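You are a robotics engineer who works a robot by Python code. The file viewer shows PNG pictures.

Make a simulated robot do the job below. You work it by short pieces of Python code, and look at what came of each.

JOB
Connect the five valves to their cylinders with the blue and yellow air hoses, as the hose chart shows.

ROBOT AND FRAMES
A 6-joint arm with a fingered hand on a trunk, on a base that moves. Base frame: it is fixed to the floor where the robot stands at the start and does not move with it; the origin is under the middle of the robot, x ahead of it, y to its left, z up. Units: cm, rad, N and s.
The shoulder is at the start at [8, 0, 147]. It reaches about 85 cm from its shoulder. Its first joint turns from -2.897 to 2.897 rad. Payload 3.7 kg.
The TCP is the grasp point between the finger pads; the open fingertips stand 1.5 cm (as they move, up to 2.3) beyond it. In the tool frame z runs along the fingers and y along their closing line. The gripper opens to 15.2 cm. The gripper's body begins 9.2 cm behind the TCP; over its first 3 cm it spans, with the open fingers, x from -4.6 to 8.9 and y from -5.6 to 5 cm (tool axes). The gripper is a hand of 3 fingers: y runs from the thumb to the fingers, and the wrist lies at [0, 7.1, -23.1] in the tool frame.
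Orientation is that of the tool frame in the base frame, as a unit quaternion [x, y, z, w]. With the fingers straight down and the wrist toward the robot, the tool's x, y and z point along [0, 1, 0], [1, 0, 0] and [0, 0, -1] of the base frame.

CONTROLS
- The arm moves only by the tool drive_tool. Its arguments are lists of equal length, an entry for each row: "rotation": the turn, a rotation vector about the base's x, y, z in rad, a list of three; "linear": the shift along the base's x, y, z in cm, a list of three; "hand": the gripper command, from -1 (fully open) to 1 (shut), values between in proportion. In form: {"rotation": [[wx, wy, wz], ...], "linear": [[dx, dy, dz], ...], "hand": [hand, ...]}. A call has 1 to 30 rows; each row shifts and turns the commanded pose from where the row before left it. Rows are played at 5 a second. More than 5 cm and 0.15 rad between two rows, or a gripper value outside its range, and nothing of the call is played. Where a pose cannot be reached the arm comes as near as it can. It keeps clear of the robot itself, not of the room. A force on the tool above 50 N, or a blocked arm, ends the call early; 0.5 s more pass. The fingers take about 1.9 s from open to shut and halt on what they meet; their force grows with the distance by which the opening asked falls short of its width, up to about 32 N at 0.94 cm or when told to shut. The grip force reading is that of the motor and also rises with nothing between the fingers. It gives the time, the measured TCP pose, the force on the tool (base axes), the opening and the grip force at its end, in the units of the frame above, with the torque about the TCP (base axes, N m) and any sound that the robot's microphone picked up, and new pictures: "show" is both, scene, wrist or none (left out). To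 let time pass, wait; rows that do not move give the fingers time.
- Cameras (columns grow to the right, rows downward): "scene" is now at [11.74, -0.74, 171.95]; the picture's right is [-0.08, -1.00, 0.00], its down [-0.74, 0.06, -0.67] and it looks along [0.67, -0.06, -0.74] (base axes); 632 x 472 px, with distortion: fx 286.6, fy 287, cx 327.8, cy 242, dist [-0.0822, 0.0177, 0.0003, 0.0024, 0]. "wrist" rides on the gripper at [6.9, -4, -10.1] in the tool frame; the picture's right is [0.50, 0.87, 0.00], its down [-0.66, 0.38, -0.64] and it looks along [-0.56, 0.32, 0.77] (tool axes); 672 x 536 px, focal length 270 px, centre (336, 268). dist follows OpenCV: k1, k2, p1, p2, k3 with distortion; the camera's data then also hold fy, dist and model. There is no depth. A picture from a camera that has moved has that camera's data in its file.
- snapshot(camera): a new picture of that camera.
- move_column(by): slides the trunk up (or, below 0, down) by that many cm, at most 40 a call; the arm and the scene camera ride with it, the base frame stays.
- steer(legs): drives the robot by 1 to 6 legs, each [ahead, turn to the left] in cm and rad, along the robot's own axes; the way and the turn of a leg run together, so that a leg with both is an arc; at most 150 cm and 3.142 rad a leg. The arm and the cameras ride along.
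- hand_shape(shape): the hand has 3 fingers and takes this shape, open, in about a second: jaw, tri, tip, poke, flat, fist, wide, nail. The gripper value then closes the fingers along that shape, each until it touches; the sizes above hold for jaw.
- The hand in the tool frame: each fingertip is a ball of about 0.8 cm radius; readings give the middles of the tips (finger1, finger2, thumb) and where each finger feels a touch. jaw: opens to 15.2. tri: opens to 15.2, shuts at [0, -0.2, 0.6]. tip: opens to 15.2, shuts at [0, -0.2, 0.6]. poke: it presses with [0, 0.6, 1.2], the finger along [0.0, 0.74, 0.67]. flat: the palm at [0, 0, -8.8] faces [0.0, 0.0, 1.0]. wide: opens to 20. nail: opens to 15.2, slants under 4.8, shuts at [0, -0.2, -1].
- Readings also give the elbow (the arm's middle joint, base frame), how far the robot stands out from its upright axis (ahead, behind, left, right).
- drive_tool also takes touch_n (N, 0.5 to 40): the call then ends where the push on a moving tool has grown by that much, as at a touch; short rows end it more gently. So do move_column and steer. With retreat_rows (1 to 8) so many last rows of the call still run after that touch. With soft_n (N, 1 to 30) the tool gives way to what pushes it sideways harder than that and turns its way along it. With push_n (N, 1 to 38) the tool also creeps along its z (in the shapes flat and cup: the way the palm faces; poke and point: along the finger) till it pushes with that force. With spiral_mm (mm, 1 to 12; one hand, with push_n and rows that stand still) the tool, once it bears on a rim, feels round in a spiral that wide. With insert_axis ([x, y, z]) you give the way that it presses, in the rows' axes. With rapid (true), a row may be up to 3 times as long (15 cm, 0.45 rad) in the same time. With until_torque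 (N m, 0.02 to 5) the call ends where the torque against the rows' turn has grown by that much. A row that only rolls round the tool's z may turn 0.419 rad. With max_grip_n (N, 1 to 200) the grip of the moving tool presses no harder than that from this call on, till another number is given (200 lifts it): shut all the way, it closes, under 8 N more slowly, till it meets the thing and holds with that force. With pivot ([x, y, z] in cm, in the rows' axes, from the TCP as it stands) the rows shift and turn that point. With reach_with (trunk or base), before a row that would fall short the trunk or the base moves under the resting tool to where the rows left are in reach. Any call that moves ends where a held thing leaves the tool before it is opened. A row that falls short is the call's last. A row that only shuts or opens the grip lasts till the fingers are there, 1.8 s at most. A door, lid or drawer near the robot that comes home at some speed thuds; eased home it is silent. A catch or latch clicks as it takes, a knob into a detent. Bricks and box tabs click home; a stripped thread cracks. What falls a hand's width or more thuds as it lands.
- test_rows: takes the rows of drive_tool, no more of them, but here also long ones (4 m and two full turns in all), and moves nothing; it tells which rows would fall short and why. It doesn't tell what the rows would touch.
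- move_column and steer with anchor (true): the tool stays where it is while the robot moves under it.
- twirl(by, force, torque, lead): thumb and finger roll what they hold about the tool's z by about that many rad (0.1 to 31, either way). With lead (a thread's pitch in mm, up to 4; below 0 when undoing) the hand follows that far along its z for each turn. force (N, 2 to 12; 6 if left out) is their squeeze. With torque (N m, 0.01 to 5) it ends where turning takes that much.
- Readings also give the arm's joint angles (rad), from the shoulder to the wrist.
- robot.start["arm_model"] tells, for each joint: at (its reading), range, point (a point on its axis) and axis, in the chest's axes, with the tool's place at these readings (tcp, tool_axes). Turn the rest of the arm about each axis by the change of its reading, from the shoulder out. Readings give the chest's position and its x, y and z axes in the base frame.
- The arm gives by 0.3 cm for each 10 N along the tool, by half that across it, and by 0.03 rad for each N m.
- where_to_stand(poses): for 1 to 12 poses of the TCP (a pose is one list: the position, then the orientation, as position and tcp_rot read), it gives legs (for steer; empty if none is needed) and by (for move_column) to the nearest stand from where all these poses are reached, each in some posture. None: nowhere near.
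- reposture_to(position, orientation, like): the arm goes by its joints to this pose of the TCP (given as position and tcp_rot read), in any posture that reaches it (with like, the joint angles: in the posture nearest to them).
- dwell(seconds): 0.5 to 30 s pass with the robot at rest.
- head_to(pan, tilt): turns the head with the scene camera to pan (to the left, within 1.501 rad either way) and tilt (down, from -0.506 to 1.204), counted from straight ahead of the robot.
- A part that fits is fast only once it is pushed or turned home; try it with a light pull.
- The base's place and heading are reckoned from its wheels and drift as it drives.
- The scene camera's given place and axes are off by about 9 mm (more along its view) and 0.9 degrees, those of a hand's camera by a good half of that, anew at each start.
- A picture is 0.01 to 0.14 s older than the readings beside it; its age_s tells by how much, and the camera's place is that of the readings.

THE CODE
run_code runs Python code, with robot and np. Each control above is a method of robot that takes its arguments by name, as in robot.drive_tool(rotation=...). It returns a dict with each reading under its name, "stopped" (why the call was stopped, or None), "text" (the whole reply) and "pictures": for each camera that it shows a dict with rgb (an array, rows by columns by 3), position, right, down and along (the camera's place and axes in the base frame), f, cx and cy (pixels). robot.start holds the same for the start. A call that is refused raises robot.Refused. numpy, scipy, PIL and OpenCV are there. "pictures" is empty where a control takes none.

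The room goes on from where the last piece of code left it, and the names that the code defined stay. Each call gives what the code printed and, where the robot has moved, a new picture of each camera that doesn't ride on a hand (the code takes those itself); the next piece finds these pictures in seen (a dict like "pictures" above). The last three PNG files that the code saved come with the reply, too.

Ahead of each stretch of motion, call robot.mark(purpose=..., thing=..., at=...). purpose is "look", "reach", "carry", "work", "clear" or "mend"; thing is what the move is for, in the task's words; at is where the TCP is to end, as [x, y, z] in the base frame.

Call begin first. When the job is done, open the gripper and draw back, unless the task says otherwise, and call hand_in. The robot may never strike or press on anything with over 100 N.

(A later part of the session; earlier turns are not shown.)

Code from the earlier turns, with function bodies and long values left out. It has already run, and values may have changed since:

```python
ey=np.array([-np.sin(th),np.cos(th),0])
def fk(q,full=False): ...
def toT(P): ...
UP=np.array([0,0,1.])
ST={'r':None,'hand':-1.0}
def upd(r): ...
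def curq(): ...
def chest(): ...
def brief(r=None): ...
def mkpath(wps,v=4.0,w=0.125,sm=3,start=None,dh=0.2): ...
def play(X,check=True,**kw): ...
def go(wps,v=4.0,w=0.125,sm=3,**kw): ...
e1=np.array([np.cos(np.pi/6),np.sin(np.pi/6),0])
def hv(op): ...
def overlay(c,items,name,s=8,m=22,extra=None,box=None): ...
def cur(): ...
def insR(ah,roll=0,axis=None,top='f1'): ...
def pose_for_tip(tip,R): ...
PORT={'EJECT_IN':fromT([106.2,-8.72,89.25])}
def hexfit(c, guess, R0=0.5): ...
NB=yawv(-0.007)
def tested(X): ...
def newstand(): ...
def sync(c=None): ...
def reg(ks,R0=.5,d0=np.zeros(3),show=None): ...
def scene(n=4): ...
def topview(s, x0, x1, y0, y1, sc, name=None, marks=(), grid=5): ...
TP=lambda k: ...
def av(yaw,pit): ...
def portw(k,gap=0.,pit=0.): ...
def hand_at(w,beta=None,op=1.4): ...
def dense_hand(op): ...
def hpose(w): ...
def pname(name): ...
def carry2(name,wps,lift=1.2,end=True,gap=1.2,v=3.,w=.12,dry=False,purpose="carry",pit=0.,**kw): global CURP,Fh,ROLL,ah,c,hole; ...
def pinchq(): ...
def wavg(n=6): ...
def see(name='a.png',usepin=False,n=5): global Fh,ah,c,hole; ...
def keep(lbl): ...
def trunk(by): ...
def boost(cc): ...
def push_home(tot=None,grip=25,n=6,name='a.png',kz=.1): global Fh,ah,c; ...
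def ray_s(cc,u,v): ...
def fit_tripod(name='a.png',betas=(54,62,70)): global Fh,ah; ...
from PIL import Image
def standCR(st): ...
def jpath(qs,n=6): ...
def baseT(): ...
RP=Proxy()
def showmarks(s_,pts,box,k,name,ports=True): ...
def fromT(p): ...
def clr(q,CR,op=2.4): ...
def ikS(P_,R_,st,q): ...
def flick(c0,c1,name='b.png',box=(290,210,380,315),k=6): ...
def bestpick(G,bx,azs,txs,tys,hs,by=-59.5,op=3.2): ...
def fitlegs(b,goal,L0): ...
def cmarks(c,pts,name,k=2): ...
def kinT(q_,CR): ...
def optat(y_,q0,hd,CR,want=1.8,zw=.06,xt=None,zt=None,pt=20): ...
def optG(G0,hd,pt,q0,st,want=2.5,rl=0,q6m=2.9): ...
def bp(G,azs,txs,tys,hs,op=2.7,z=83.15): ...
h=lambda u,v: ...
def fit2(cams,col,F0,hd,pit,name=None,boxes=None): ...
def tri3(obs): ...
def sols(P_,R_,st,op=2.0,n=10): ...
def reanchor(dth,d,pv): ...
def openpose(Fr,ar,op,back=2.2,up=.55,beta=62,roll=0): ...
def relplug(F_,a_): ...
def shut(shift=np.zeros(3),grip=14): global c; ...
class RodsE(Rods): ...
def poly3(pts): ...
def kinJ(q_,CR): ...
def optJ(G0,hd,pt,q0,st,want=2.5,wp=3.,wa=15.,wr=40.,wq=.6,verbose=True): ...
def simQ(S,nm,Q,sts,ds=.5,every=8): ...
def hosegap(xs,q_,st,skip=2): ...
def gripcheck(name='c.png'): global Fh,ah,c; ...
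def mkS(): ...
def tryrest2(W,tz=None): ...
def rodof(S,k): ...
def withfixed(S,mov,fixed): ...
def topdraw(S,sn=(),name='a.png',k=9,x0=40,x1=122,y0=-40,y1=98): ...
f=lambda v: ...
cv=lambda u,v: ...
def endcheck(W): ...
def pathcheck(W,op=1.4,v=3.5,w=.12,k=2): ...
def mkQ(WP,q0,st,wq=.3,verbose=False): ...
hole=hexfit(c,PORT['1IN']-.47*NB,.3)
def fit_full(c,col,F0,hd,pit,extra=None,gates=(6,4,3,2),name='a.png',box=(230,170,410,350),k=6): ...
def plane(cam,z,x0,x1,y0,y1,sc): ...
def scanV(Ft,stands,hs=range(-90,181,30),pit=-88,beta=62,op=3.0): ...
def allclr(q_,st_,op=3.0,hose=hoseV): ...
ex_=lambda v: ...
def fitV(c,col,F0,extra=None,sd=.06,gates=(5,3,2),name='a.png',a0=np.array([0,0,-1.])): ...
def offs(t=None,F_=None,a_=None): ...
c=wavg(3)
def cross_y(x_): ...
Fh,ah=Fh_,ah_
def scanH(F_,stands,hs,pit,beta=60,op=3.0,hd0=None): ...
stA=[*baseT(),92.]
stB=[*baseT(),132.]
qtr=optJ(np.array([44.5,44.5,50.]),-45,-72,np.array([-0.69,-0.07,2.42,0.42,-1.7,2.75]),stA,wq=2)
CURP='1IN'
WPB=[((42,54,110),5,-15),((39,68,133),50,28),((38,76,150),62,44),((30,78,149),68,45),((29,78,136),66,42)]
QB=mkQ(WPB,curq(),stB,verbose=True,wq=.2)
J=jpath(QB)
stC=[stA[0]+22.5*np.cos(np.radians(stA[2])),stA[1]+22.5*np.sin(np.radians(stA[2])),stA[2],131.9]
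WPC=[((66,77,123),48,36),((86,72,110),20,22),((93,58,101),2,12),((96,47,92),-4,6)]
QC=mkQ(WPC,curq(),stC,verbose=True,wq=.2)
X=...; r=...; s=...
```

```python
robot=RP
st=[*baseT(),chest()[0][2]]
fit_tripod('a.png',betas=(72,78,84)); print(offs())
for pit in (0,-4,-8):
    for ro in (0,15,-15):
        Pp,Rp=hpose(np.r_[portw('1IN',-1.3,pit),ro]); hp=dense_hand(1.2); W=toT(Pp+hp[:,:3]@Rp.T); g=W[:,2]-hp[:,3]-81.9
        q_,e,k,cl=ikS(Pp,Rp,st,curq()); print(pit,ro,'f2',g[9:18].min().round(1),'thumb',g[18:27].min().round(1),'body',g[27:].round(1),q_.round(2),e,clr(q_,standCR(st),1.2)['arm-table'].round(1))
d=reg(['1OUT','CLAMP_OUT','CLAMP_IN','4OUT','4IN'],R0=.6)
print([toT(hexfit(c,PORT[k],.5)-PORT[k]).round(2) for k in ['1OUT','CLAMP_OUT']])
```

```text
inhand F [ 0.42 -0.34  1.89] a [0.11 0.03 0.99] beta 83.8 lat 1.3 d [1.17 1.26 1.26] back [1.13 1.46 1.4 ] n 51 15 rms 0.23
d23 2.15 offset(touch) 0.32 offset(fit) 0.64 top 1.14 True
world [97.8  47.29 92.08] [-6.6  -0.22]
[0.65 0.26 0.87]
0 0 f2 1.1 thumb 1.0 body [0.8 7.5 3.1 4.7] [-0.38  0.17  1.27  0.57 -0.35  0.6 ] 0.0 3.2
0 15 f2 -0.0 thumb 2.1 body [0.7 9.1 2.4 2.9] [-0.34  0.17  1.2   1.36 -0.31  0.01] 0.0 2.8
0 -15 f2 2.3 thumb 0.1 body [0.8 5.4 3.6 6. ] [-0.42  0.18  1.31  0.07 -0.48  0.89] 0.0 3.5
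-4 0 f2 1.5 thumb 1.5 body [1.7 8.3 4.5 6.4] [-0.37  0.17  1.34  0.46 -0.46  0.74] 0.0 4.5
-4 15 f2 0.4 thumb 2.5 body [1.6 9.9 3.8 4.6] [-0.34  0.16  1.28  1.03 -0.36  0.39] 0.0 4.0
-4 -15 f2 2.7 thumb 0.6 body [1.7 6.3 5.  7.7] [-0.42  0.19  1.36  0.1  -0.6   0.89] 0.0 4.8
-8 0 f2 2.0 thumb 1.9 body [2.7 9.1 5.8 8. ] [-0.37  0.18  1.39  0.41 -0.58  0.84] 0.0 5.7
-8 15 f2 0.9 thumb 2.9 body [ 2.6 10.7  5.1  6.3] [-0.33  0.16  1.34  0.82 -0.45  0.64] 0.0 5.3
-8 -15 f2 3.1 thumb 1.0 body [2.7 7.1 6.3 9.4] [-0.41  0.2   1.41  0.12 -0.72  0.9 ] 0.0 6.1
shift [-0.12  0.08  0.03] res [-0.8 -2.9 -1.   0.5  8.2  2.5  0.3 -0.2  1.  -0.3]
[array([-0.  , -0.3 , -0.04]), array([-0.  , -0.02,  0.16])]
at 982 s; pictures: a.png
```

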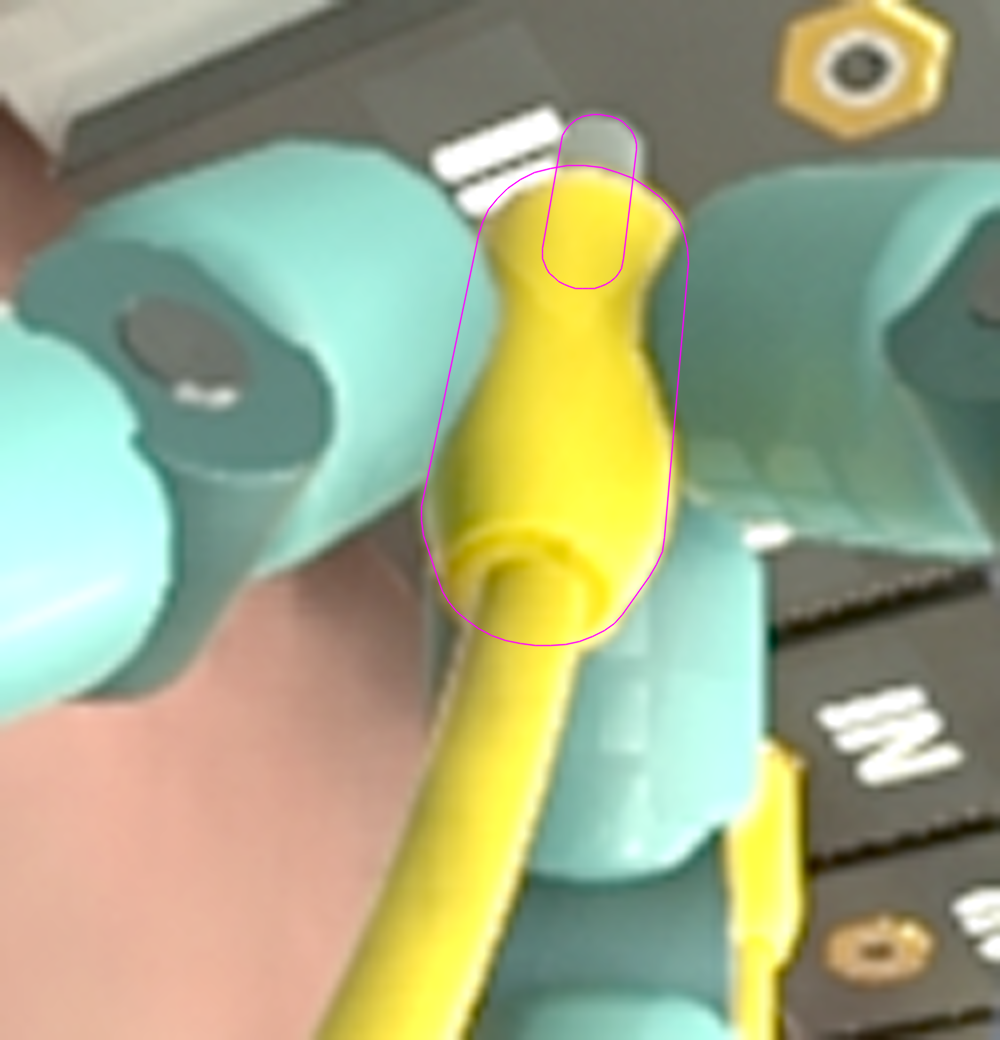

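```python
robot=RP
c_old=c
carry2('1IN',[portw('1IN',3.8,-3)+[0,1.0,.9,0,0]],lift=0,v=2.2,gap=2.2,pit=-4.); print(offs())
for dx in (-.8,-.5,-.2): print(dx,[toT(hexfit(c,PORT[k]+dx*NB,.6)-PORT[k]).round(2) for k in ('1IN','1OUT')])
Image.fromarray(c['rgb']).resize((1008,804),Image.LANCZOS).save('c.png')
```

```text
t 984.5 stop None P [107.912, 17.566, 86.41] F [-0.7, -0.0, 0.5] w 1.16 ff 9.4 q [-0.429, 0.073, 0.0, 1.475, 0.346, -0.48, 0.873] chest z 131.92
   fingertips [[1.0, 0.55, 0.66], [-0.7, 0.41, 0.52], [0.01, -1.62, 0.57]]
   touch [[0.73, 0.09, 0.58], [-0.2, 0.13, 0.53], [0.13, -1.08, 0.65]]
   joints allow a turn about the tool's z of [0.349, -4.712]
inhand F [ 0.38 -0.34  1.9 ] a [0.09 0.04 1.  ] beta 84.6 lat 0.8 d [1.18 1.25 1.26] back [1.15 1.45 1.41] n 58 15 rms 0.32
hole [106.42  41.71  85.83] tip-hole [-2.11  0.36  0.27] axis [ 1.   -0.01 -0.08]
d23 2.15 offset(touch) 0.33 offset(fit) 0.63 top 1.14 True
[0.65 0.27 0.87]
-0.8 [array([-0.8 ,  0.05,  0.18]), array([-0.8 ,  0.03, -0.04])]
-0.5 [array([-0.5 , -0.1 ,  0.04]), array([-0.5 , -0.12, -0.02])]
-0.2 [array([-0.2 , -0.24, -0.08]), array([-0.2 , -0.26, -0.02])]
at 985 s; pictures: scene, a.png, c.png
```

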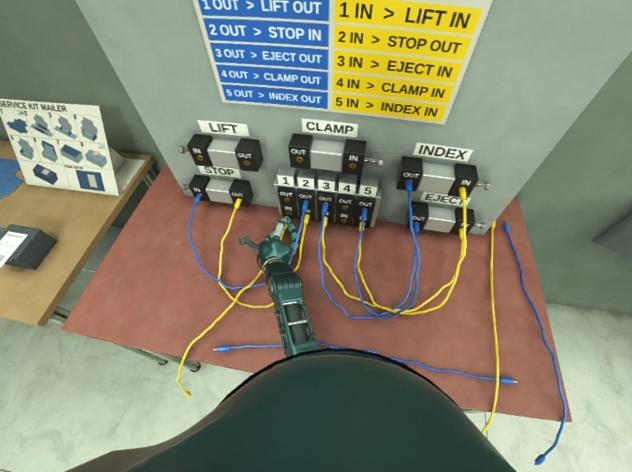

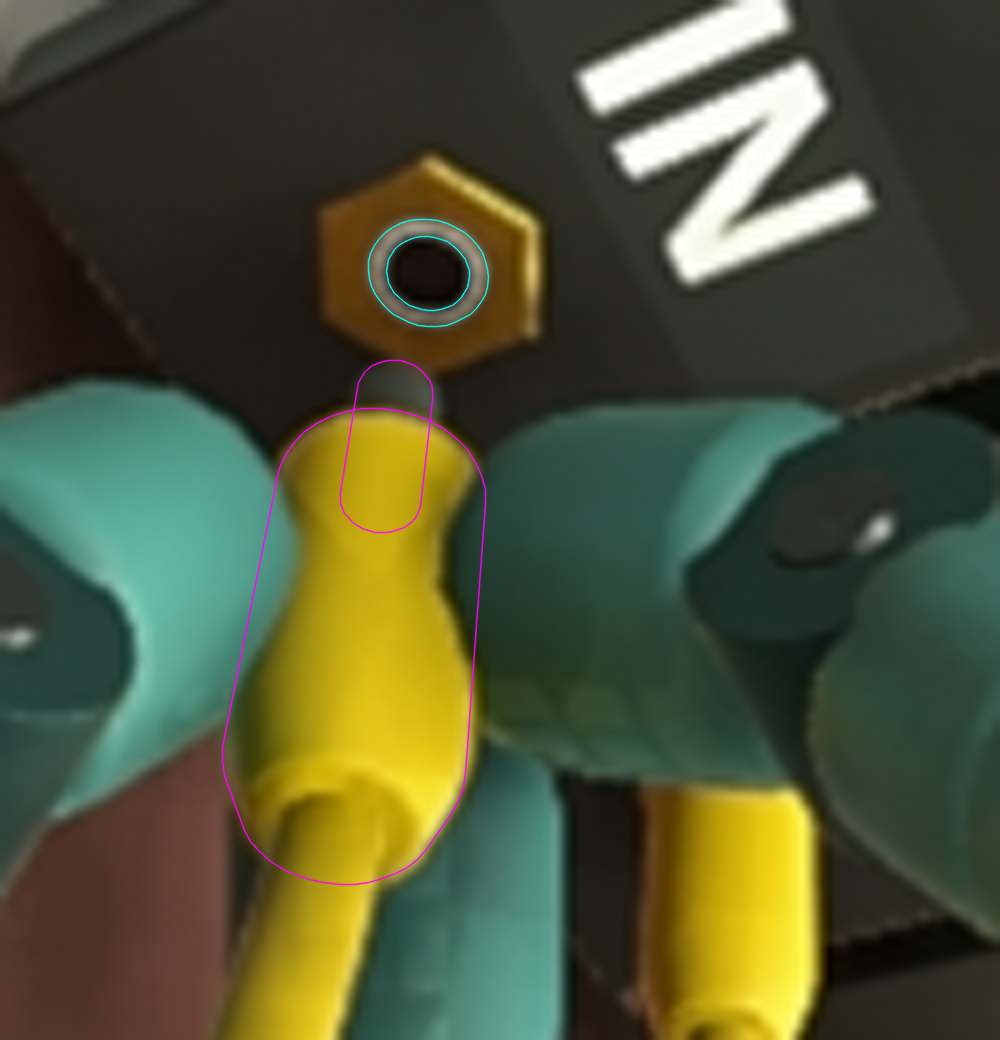

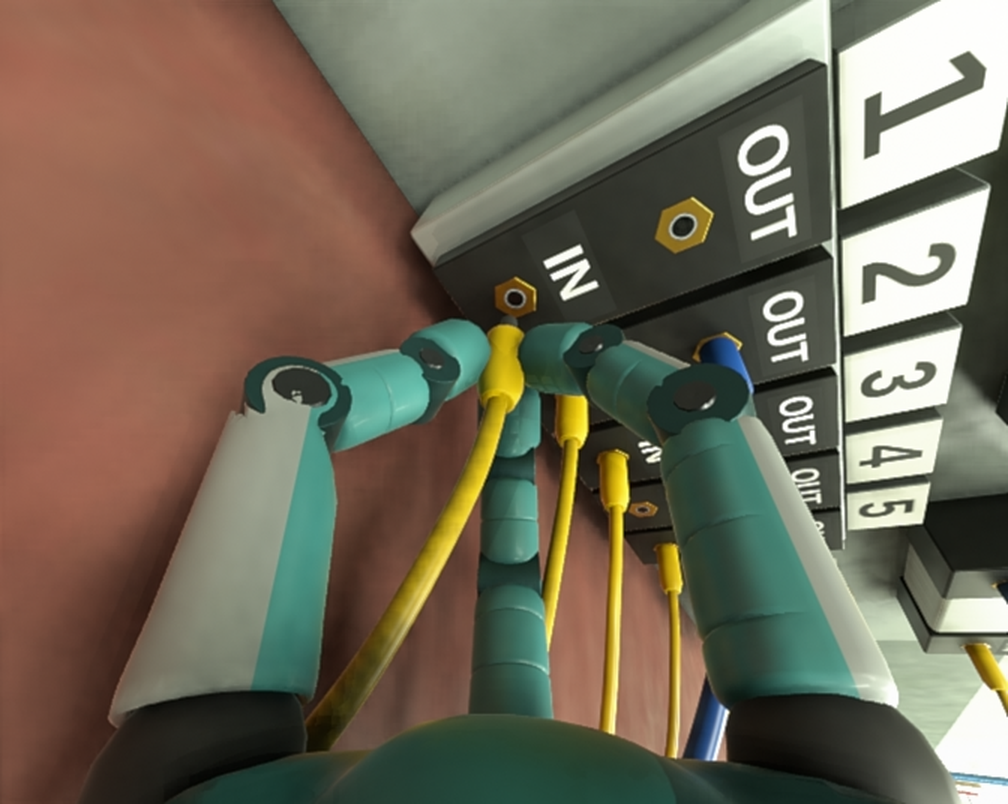

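```python
robot=RP
def aimaxis(g=.3,pit=0.,v=.8,n=3,yaw=-.4,d=np.zeros(3)):
    global c_old
    Ri=insR(ah,0.,fromT(av(yaw,pit))); c_old=c
    r=go([(pose_for_tip(hole-g*NB+d,Ri),Ri,None)],v=v,sm=1); brief(); see('a.png',n=n); pinchq(); print(offs()); keep('aim')
hole=hexfit(c,PORT['1IN']-.38*NB,.4); print(toT(hole))
aimaxis(.3,-3.5,d=fromT([0,0,-.05]))
```

```text
[106.04  41.89  85.99]
t 989.0 stop None P [109.306, 16.742, 86.23] F [-0.2, 0.3, 0.1] w 1.15 ff 9.8 q [-0.401, 0.106, 0.0, 1.408, 0.44, -0.443, 0.771] chest z 131.92
   fingertips [[1.0, 0.55, 0.66], [-0.7, 0.41, 0.52], [0.01, -1.62, 0.57]]
   touch [[0.71, 0.14, 0.66], [-0.13, 0.09, 0.5], [0.04, -1.16, 0.58]]
   joints allow a turn about the tool's z of [0.175, -4.014]
inhand F [ 0.32 -0.34  1.91] a [0.05 0.04 1.  ] beta 86.4 lat -0.3 d [1.19 1.25 1.25] back [1.18 1.41 1.4 ] n 62 0 rms 0.28
t 989.0 hole [106.04  41.87  86.03] px [339.23 206.5 ] tip-hole [-0.31 -0.23 -0.17] px [-1.33  7.86] axis [ 0.99 -0.03 -0.1 ] F [-0.26  0.25  0.1 ]
d23 2.15 offset(touch) 0.29 offset(fit) 0.62 top 1.14 True
[0.63 0.29 0.88]
at 989 s; pictures: scene, a.png
```

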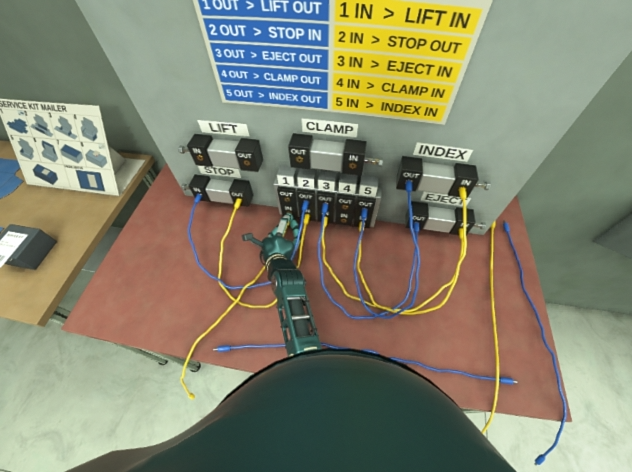

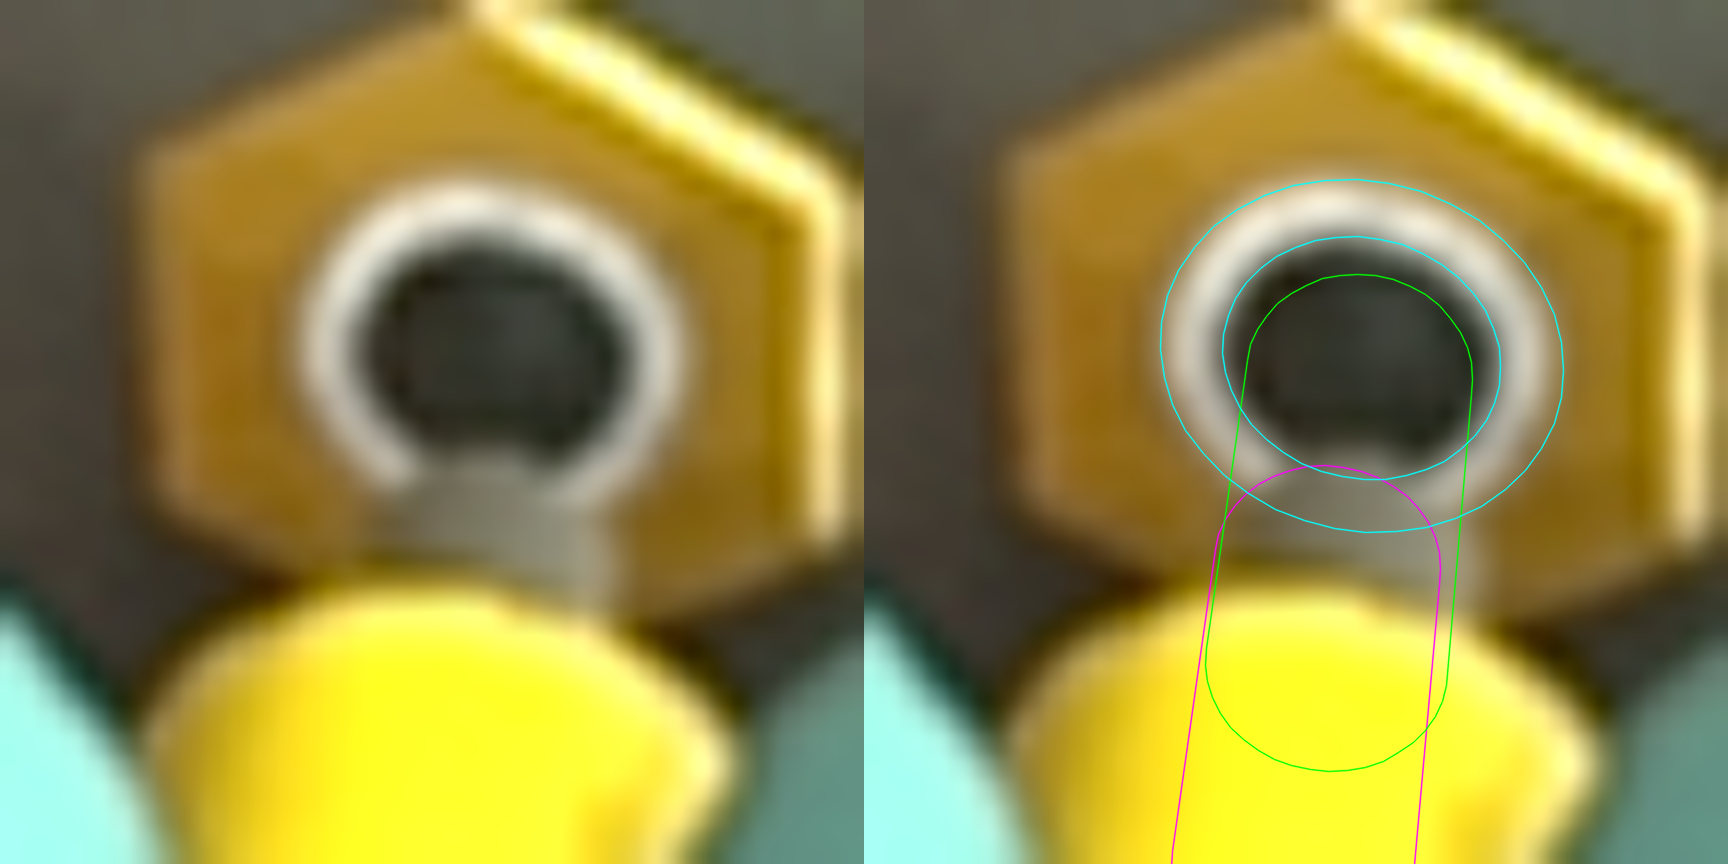

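```python
robot=RP
robot.mark(purpose="work",thing="insert: "+pname(CURP),at=(cur()[0]+1.6*NB).tolist())
def feed3(lat,adv,n=3,nimg=3):
    e=fromT([0,lat[0],lat[1]]); lin=[(e+.04*NB).tolist()]+[((adv-.04)/n*NB).tolist()]*n
    r=upd(robot.drive_tool(rotation=[[0,0,0]]*(n+1),linear=lin,hand=[1.]*(n+1))); brief(); see('a.png',n=nimg); pinchq(); print(offs()); keep('in')
feed3((.2,.11),.5,n=2)
```

```text
t 990.4 stop None P [109.935, 16.985, 86.36] F [-0.9, 0.7, 1.0] w 1.15 ff 10.2 q [-0.396, 0.124, 0.0, 1.393, 0.463, -0.449, 0.745] chest z 131.92
   fingertips [[1.0, 0.55, 0.66], [-0.7, 0.41, 0.52], [0.01, -1.62, 0.57]]
   touch [[0.79, 0.14, 0.57], [-0.23, 0.15, 0.43], [0.14, -1.02, 0.47]]
   joints allow a turn about the tool's z of [0.175, -3.316]
inhand F [ 0.32 -0.33  1.9 ] a [0.05 0.04 1.  ] beta 86.4 lat -0.8 d [1.19 1.25 1.25] back [1.17 1.4  1.4 ] n 62 0 rms 0.32
t 990.4 hole [106.04  41.95  86.15] px [338.89 216.92] tip-hole [ 0.25  0.   -0.09] px [-0.78 -2.17] axis [ 0.99 -0.03 -0.1 ] F [-1.04  0.48  1.  ]
d23 2.15 offset(touch) 0.35 offset(fit) 0.62 top 1.14 True
[0.63 0.28 0.88]
at 990 s; pictures: scene, a.png
```

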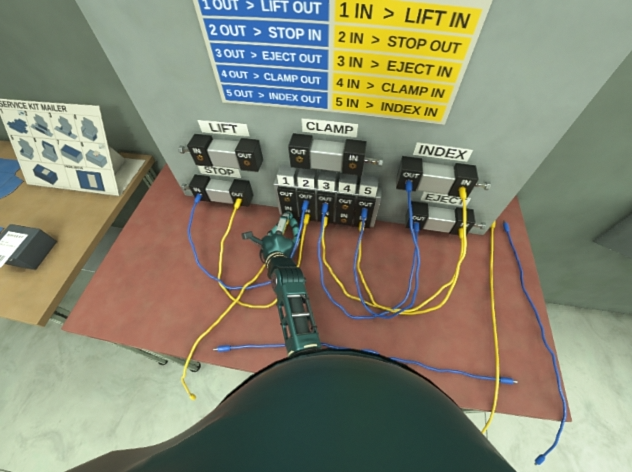

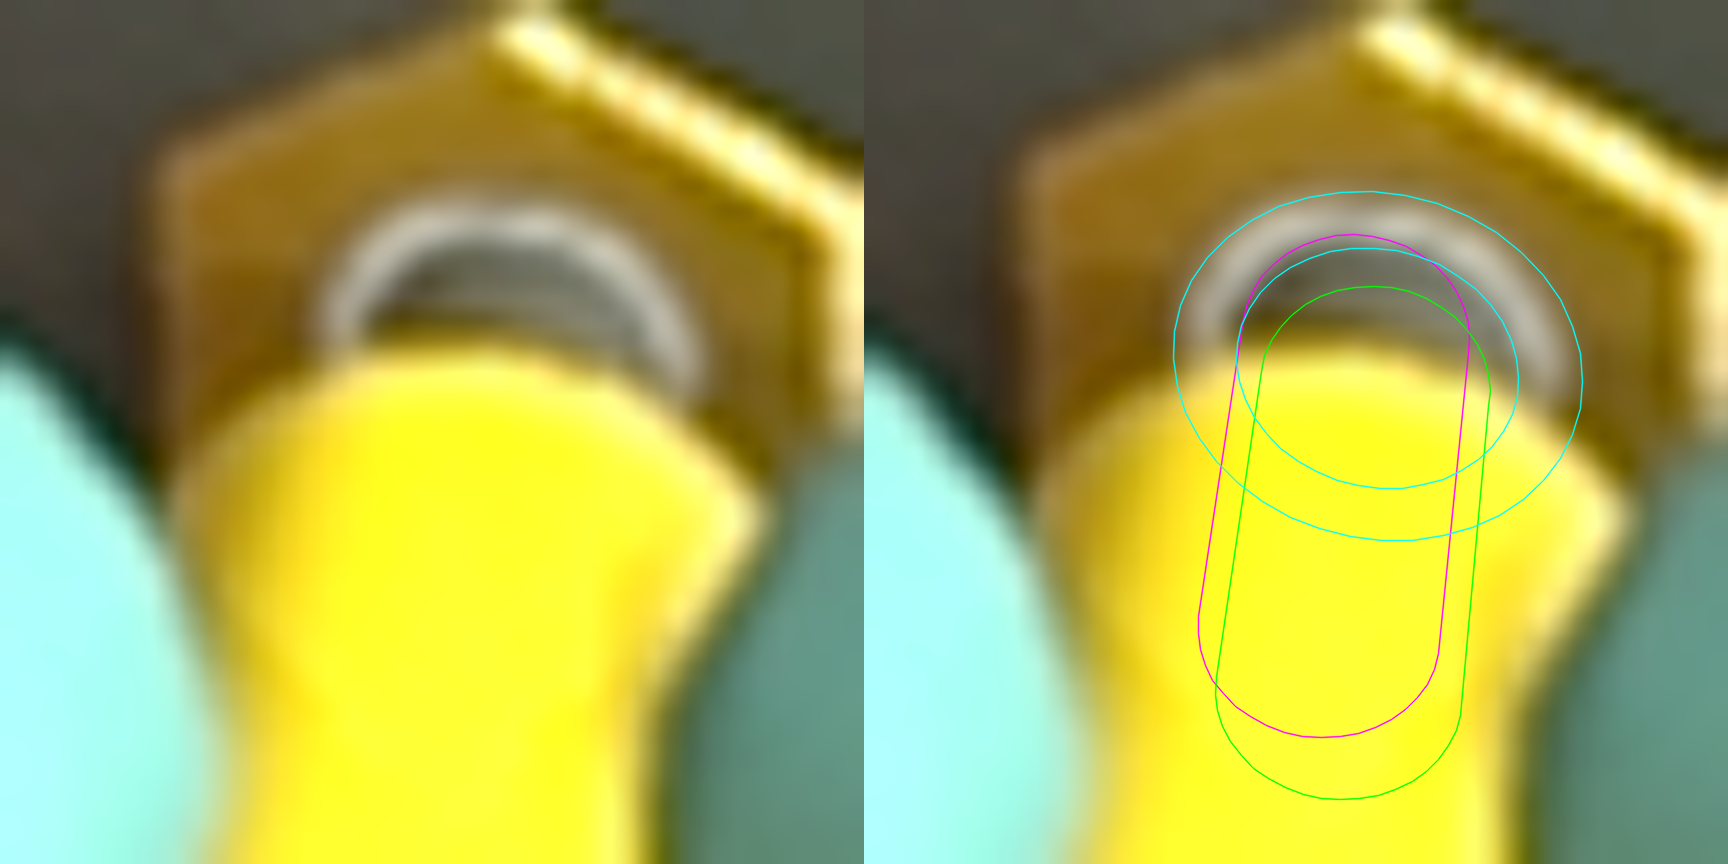

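```python
robot=RP
c_old=c
push_home(tot=2.05,grip=24,kz=-.02); pinchq(); print(offs()); flick(c_old,c,'c.png',box=(290,180,380,300))
```

```text
travel 2.05
t 992.4 stop None P [110.996, 16.66, 86.27] F [-15.0, 0.53, 2.3] w 1.24 ff 24.3 q [-0.379, 0.166, 0.0, 1.326, 0.518, -0.442, 0.682] chest z 131.87
   mean force [-14.82, 1.23, 2.52]
   fingertips [[1.07, 0.54, 0.47], [-0.64, 0.37, 0.41], [0.01, -1.53, 0.52]]
   touch [[0.67, 0.17, 0.59], [-0.19, 0.18, 0.4], [0.07, -1.09, 0.42]]
   joints allow a turn about the tool's z of [0.175, -2.793]
   heard snap
inhand F [ 0.45 -0.25  1.78] a [0.13 0.1  0.99] beta 80.9 lat -1.1 d [1.2  1.18 1.18] back [1.14 1.44 1.43] n 63 0 rms 0.28
tip-hole [1.28 0.   0.03] axis [ 1.   -0.03 -0.  ] F [-14.71  -2.18   2.52] HEARD snap
t 993.7 stop None P [110.906, 16.63, 86.25] F [6.31, -2.37, 0.8] w 1.18 ff 24.2 q [-0.387, 0.15, 0.0, 1.351, 0.497, -0.431, 0.703] chest z 131.88
   mean force [7.46, -1.52, 0.2]
   fingertips [[1.07, 0.54, 0.47], [-0.58, 0.29, 0.49], [0.04, -1.55, 0.64]]
   touch [[0.68, 0.22, 0.58], [-0.26, 0.0, 0.37], [0.1, -1.11, 0.51]]
   joints allow a turn about the tool's z of [0.175, -3.142]
pull [7.61 0.22 0.2 ] moved [-0.11  0.01  0.06]
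d23 1.95 offset(touch) 0.22 offset(fit) 0.61 top 1.2 True
[0.61 0.3  0.79]
at 994 s; pictures: scene, a.png, c.png
```

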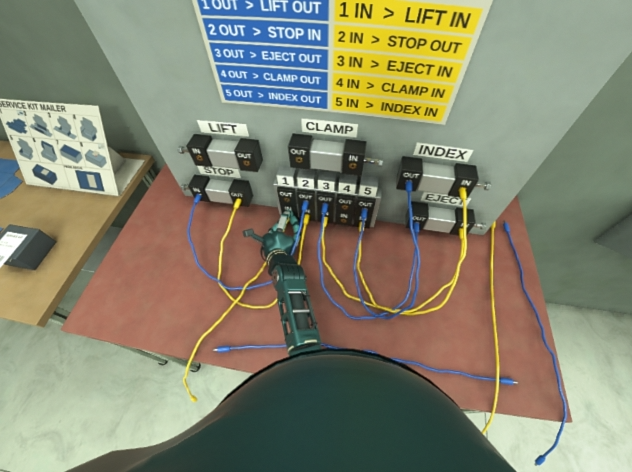

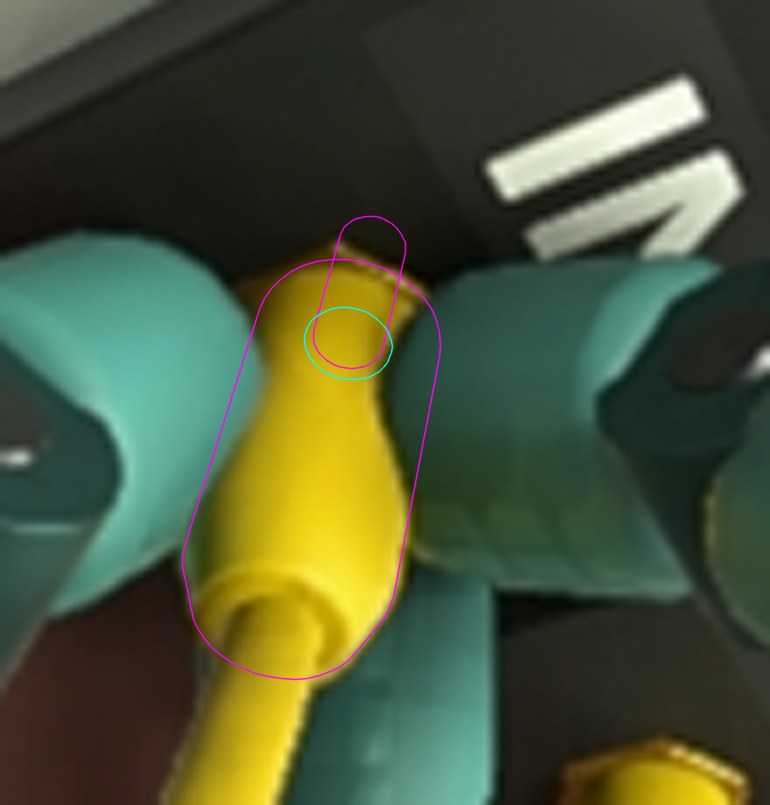

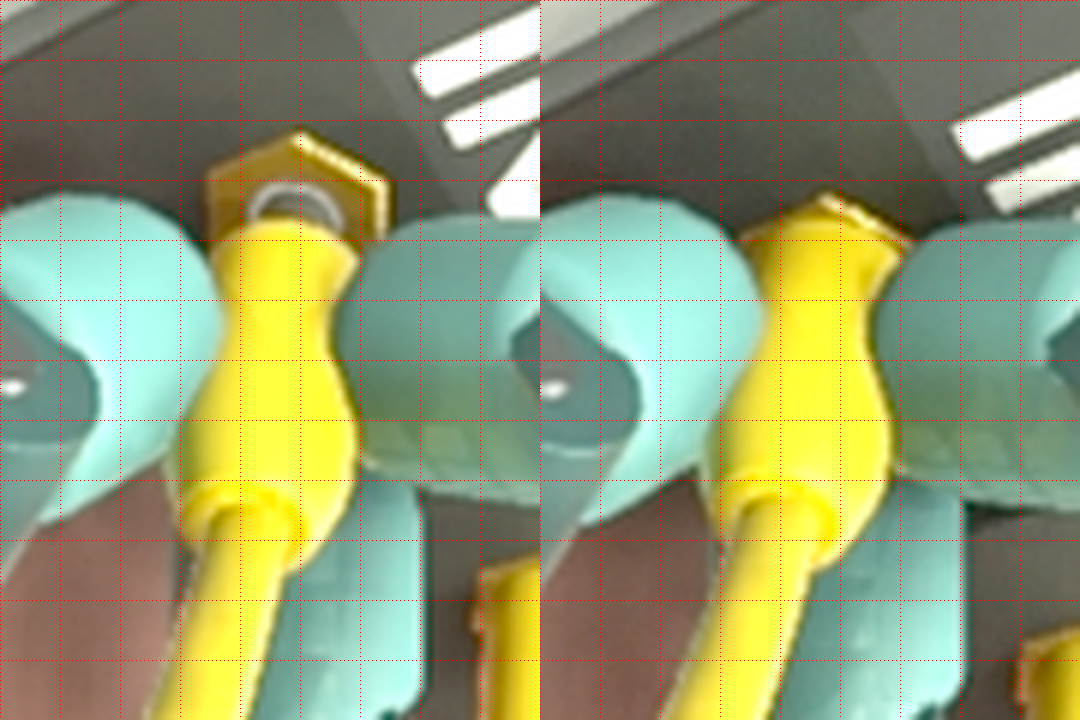

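```python
robot=RP
PORT_fix=toT(hole-PORT['1IN']); print(PORT_fix)
s=scene(6); s1=s
Image.fromarray(s['rgb']).crop((170,360,220,410)).resize((800,800),Image.BICUBIC).save('b.png')
o=np.array(s['position'])
for (u,v_),zs in (((193,399),(57,60,63)),((188,360),(82.2,))):
    d=ray_s(s,u,v_); print([toT(o+d*(z-o[2])/d[2]).round(1).tolist() for z in zs])
topview(s,50,110,25,80,16,'a.png')
```

```text
[-0.38 -0.1   0.16]
[[53.1, 63.2, 57.0], [53.1, 61.9, 60.0], [53.2, 60.7, 63.0]]
[[61.3, 57.0, 82.2]]
at 994 s; pictures: b.png, a.png
```

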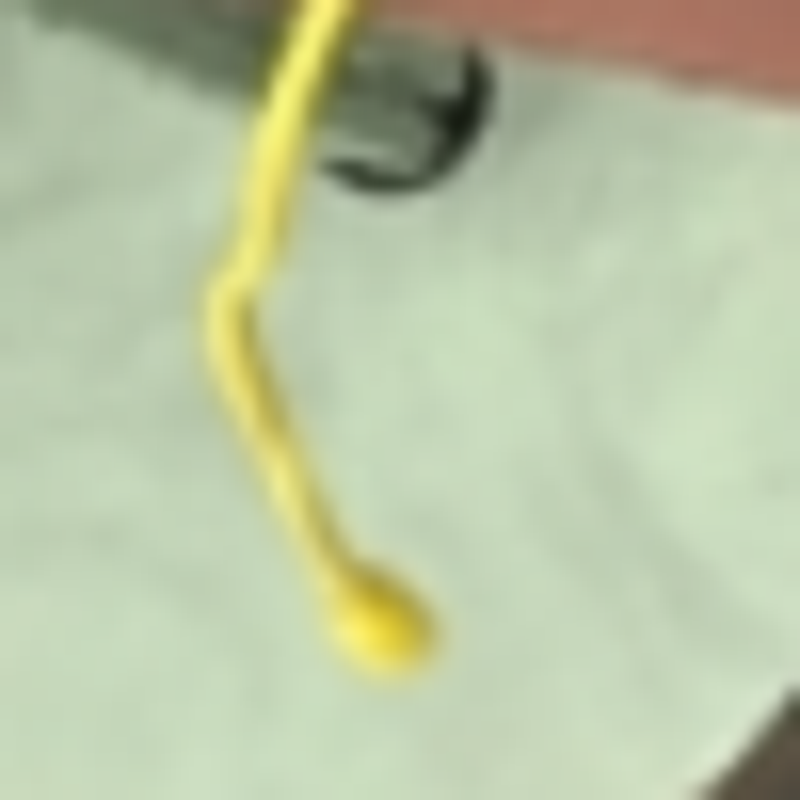

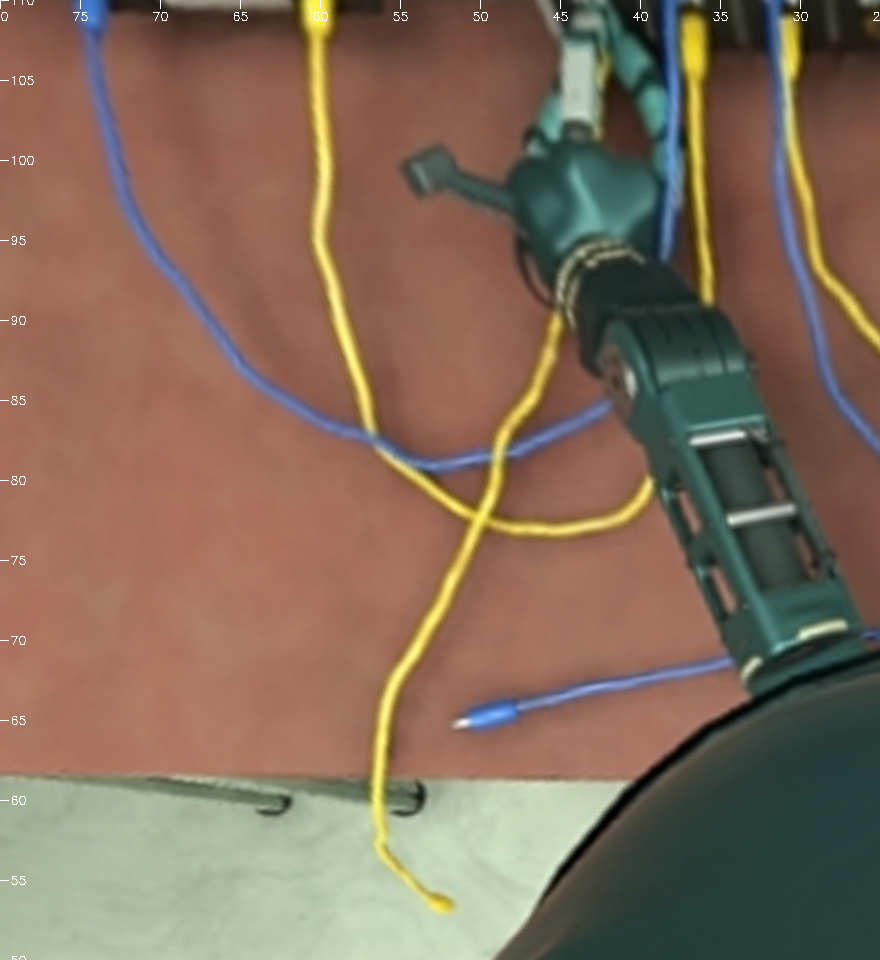

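```python
robot=RP
b_=baseT(); Ft=np.array([53.2,61.2,62.])
scanH(Ft,[(*b_.round(1),z) for z in (120,126,132)],(-95,-80,-65,-50),-78,hd0=170,beta=62)
for z in (120,126,132,138):
    o=[]
    for b in (62,75,84):
        Pp,Rp=hand_at(portw('LIFT_IN',-1.3),beta=np.radians(b)); Pp2,Rp2=hand_at(portw('LIFT_IN',8),beta=np.radians(b)); o.append((b,sols(Pp,Rp,(*b_,z)),len(sols(Pp2,Rp2,(*b_,z)))))
    print(z,o)
```

```text
(np.float64(42.2), np.float64(21.6), np.float64(2.4), 120)
    (-95, [-1.53, -0.15, 1.76, -0.65, -0.95, -1.55], 3.1, 2.45)
    (-80, [-1.65, -0.07, 1.72, -0.78, -1.25, -1.29], 5.3, 3.57)
    (-65, [-1.71, 0.03, 1.63, -0.82, -1.53, -1.11], 6.9, 4.68)
    (-50, [-1.74, 0.14, 1.51, -0.81, -1.77, -0.95], 7.9, 5.65)
(np.float64(42.2), np.float64(21.6), np.float64(2.4), 126)
    (-95, [-1.53, -0.11, 1.5, -0.78, -0.77, -1.35], 3.1, 2.45)
    (-80, [-1.65, -0.04, 1.46, -0.85, -1.09, -1.11], 5.3, 3.57)
    (-65, [-1.71, 0.06, 1.37, -0.84, -1.37, -0.94], 7.2, 4.68)
    (-50, [-1.74, 0.18, 1.23, -0.79, -1.6, -0.77], 8.7, 5.65)
(np.float64(42.2), np.float64(21.6), np.float64(2.4), 132)
    (-95, [-1.53, -0.02, 1.15, -1.03, -0.61, -1.03], 3.1, 2.45)
    (-80, [-1.65, 0.04, 1.11, -0.98, -0.93, -0.87], 5.3, 3.57)
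    (-65, [-1.71, 0.14, 1.01, -0.9, -1.2, -0.72], 7.2, 4.68)
    (-50, [-1.74, 0.29, 0.82, -0.81, -1.39, -0.55], 8.7, 5.65)
120 [(62, [([-0.75, 0.95, 1.43, 0.01, -1.51, 1.51], 16.8)], 1), (75, [([-0.79, 0.82, 1.52, -0.12, -1.31, 1.43], 13.0)], 1), (84, [([-0.81, 0.73, 1.55, -0.21, -1.14, 1.4], 10.8)], 1)]
126 [(62, [([-0.75, 0.84, 1.4, 0.01, -1.37, 1.51], 19.7)], 1), (75, [([-0.79, 0.72, 1.47, -0.13, -1.16, 1.45], 16.5)], 1), (84, [([-0.81, 0.65, 1.47, -0.23, -0.97, 1.44], 14.7)], 1)]
132 [(62, [([-0.75, 0.76, 1.33, 0.01, -1.22, 1.51], 23.4)], 1), (75, [([-0.79, 0.65, 1.37, -0.14, -0.98, 1.48], 20.2)], 1), (84, [([-0.81, 0.59, 1.34, -0.27, -0.79, 1.5], 18.4)], 1)]
138 [(62, [([-0.75, 0.7, 1.21, 0.02, -1.04, 1.5], 26.9)], 1), (75, [([-0.79, 0.6, 1.21, -0.17, -0.79, 1.52], 24.2)], 1), (84, [([-0.81, 0.56, 1.15, -0.35, -0.59, 1.6], 22.5)], 1)]
at 994 s; pictures: none, as the robot has not moved
```

```python
robot=RP
st=[*baseT(),chest()[0][2]]
F0=fromT(Ft); a0=fromT(av(170,-78)); ROLLG=-65
Pg,Rg=openpose(F0,a0,2.5,back=2.2,up=1.0,beta=60,roll=ROLLG)
def upvec(R_,a_): u_=R_@e1; u_=u_-a_*(a_@u_); return u_/np.linalg.norm(u_)
ug=upvec(Rg,a0); print(toT(ug))
qpre=ikS(Pg+6.5*ug+.5*UP,Rg,st,np.array([-1.71,0.14,1.01,-0.9,-1.2,-0.72]))[0]
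qhi=ikS(Pg+9*ug+24*UP,Rg,st,qpre+[0,0,.6,0,-.4,0]); print(qpre.round(2),qhi)
P,R=cur(); P1=P-2.6*NB+2.2*UP+1.0*ey; q1_=ikS(P1-3*NB+7*UP+2.5*ey,R,st,curq())[0]
qm=np.array([-1.15,.18,2.0,-.1,-1.35,.35]); qh=np.array([-1.72,0.1,1.75,-.7,-1.55,-.6])
hoseA=np.array([(104,42,86),(95,43,85.5),(88,45,85),(82,48,84.5),(77,49.5,84),(70,53,84.3),(64,56,83.5),(61,57,82),(57,59,78),(55,60,72),(54,60.6,67),(53.2,61.2,62)],float); hoseA=np.vstack([hoseA[:-1]*(1-t)+hoseA[1:]*t for t in (0,.25,.5,.75)])
Qs=[q1_,qm,qh,qpre]
for qa,qb in zip(Qs[:-1],Qs[1:]):
    for t in (0,.25,.5,.75):
        q_=qa*(1-t)+qb*t; P_,R_=fk(q_); CR=standCR(st); print(q_.round(2),toT(CR[0]+CR[1]@P_).round(0),[float(x) for x in allclr(q_,st,5.,hoseA)])
print(allclr(qpre,st,5.,hoseA))
```

```text
[-0.56 -0.82  0.09]
[-1.91 -0.02  1.24 -0.88 -1.38 -0.63] (array([-1.99, -0.06,  2.22, -0.99, -2.01, -1.33]), np.float64(0.8), 'cam-table', np.float64(11.6))
[-0.55  0.05  1.82  0.07 -0.75  1.18] [98. 45. 95.] [10.6, 10.4, 6.9, 11.2]
[-0.7   0.08  1.87  0.03 -0.9   0.98] [95. 53. 98.] [11.2, 11.6, 10.1, 12.7]
[-0.85  0.12  1.91 -0.01 -1.05  0.77] [ 90.  60. 100.] [11.9, 12.7, 13.0, 14.5]
[-1.    0.15  1.96 -0.06 -1.2   0.56] [ 83.  66. 102.] [12.6, 13.8, 14.6, 16.1]
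[-1.15  0.18  2.   -0.1  -1.35  0.35] [ 75.  71. 103.] [13.2, 14.8, 16.4, 18.3]
[-1.29  0.16  1.94 -0.25 -1.4   0.11] [69. 73. 99.] [13.2, 10.9, 13.6, 16.2]
[-1.44  0.14  1.88 -0.4  -1.45 -0.12] [62. 74. 94.] [13.4, 7.5, 10.6, 15.2]
[-1.58  0.12  1.81 -0.55 -1.5  -0.36] [56. 72. 89.] [13.9, 4.8, 8.4, 15.2]
[-1.72  0.1   1.75 -0.7  -1.55 -0.6 ] [51. 70. 85.] [14.4, 5.4, 7.8, 16.1]
[-1.77  0.07  1.62 -0.74 -1.51 -0.61] [50. 67. 79.] [13.9, 5.0, 3.7, 14.2]
[-1.81  0.04  1.49 -0.79 -1.47 -0.62] [50. 64. 74.] [12.3, 5.4, 0.9, 12.7]
[-1.86  0.01  1.37 -0.83 -1.42 -0.62] [50. 60. 70.] [11.4, 5.6, 1.0, 11.6]
(np.float64(11.2), np.float64(6.5), np.float64(4.6), np.float64(11.8))
at 994 s; pictures: none, as the robot has not moved
```

```python
robot=RP
qm=np.array([-1.2,.12,2.05,-.12,-1.35,.3]); qh=np.array([-1.9,0.04,1.8,-.72,-1.55,-.55])
Qs=[q1_,qm,qh,qpre]; print([[float(x) for x in allclr(qa*(1-t)+qb*t,st,5.,hoseA)[1:3]] for qa,qb in zip(Qs[:-1],Qs[1:]) for t in (0,.25,.5,.75)])
def letgo2(side=1.0,op=3.4):
    global c
    P,R=cur(); f=np.array(ST['r'].get('mean force',ST['r']['force'])); off=-f/30.
    ST['hand']=hv(op)
    X1=mkpath([(P-.8*NB+.3*UP,R,None,.6),(P-2.6*NB+2.2*UP+side*ey,R,None,1.5)],sm=1,start=(P+off,R)); X1=np.r_[X1[:1],X1]
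    robot.mark(purpose="clear",thing="the plugged hose",at=X1[-1,:3].tolist())
    r=play(X1); c=sync(); overlay(c,[],'c.png',6,box=(250,130,420,300))
    if r['stopped']: brief(); raise Exception('stopped')
letgo2()
J=jpath([curq()]+Qs); X=mkpath([(P_,R_,hv(3.4) if i<12 else hv(5),2.8 if i<6 else 4.2) for i,(P_,R_) in enumerate(J)],w=.135); print(len(X)); tested(X)
robot.mark(purpose="reach",thing="the free end of the valve 1 yellow hose",at=Pg.tolist())
r=play(X); brief(); c=wavg(4); cC=c; s=scene(4); sC=s
showmarks(s,[Ft],(0,120,400,472),3,'b.png',ports=False); overlay(boost(c),[(F0,a0)],'a.png',4,box=(150,130,450,400))
```

```text
[[10.4, 6.9], [11.4, 9.9], [12.3, 12.4], [13.2, 13.6], [13.9, 15.2], [10.1, 12.7], [7.4, 11.3], [8.3, 10.4], [11.2, 10.1], [9.6, 6.4], [8.2, 3.6], [6.8, 2.3]]
34
t 1004.2 stop None P [61.596, 42.259, 65.44] F [0.3, -0.1, 0.0] w 5.11 ff 0.0 q [-1.904, -0.028, 0.0, 1.257, -0.88, -1.384, -0.635] chest z 131.92
   fingertips [[2.9, 1.73, 0.59], [-2.76, 1.6, 0.59], [-0.01, -3.24, 0.64]]
   joints allow a turn about the tool's z of [4.189, -1.745]
at 1004 s; pictures: scene, c.png, b.png, a.png
```

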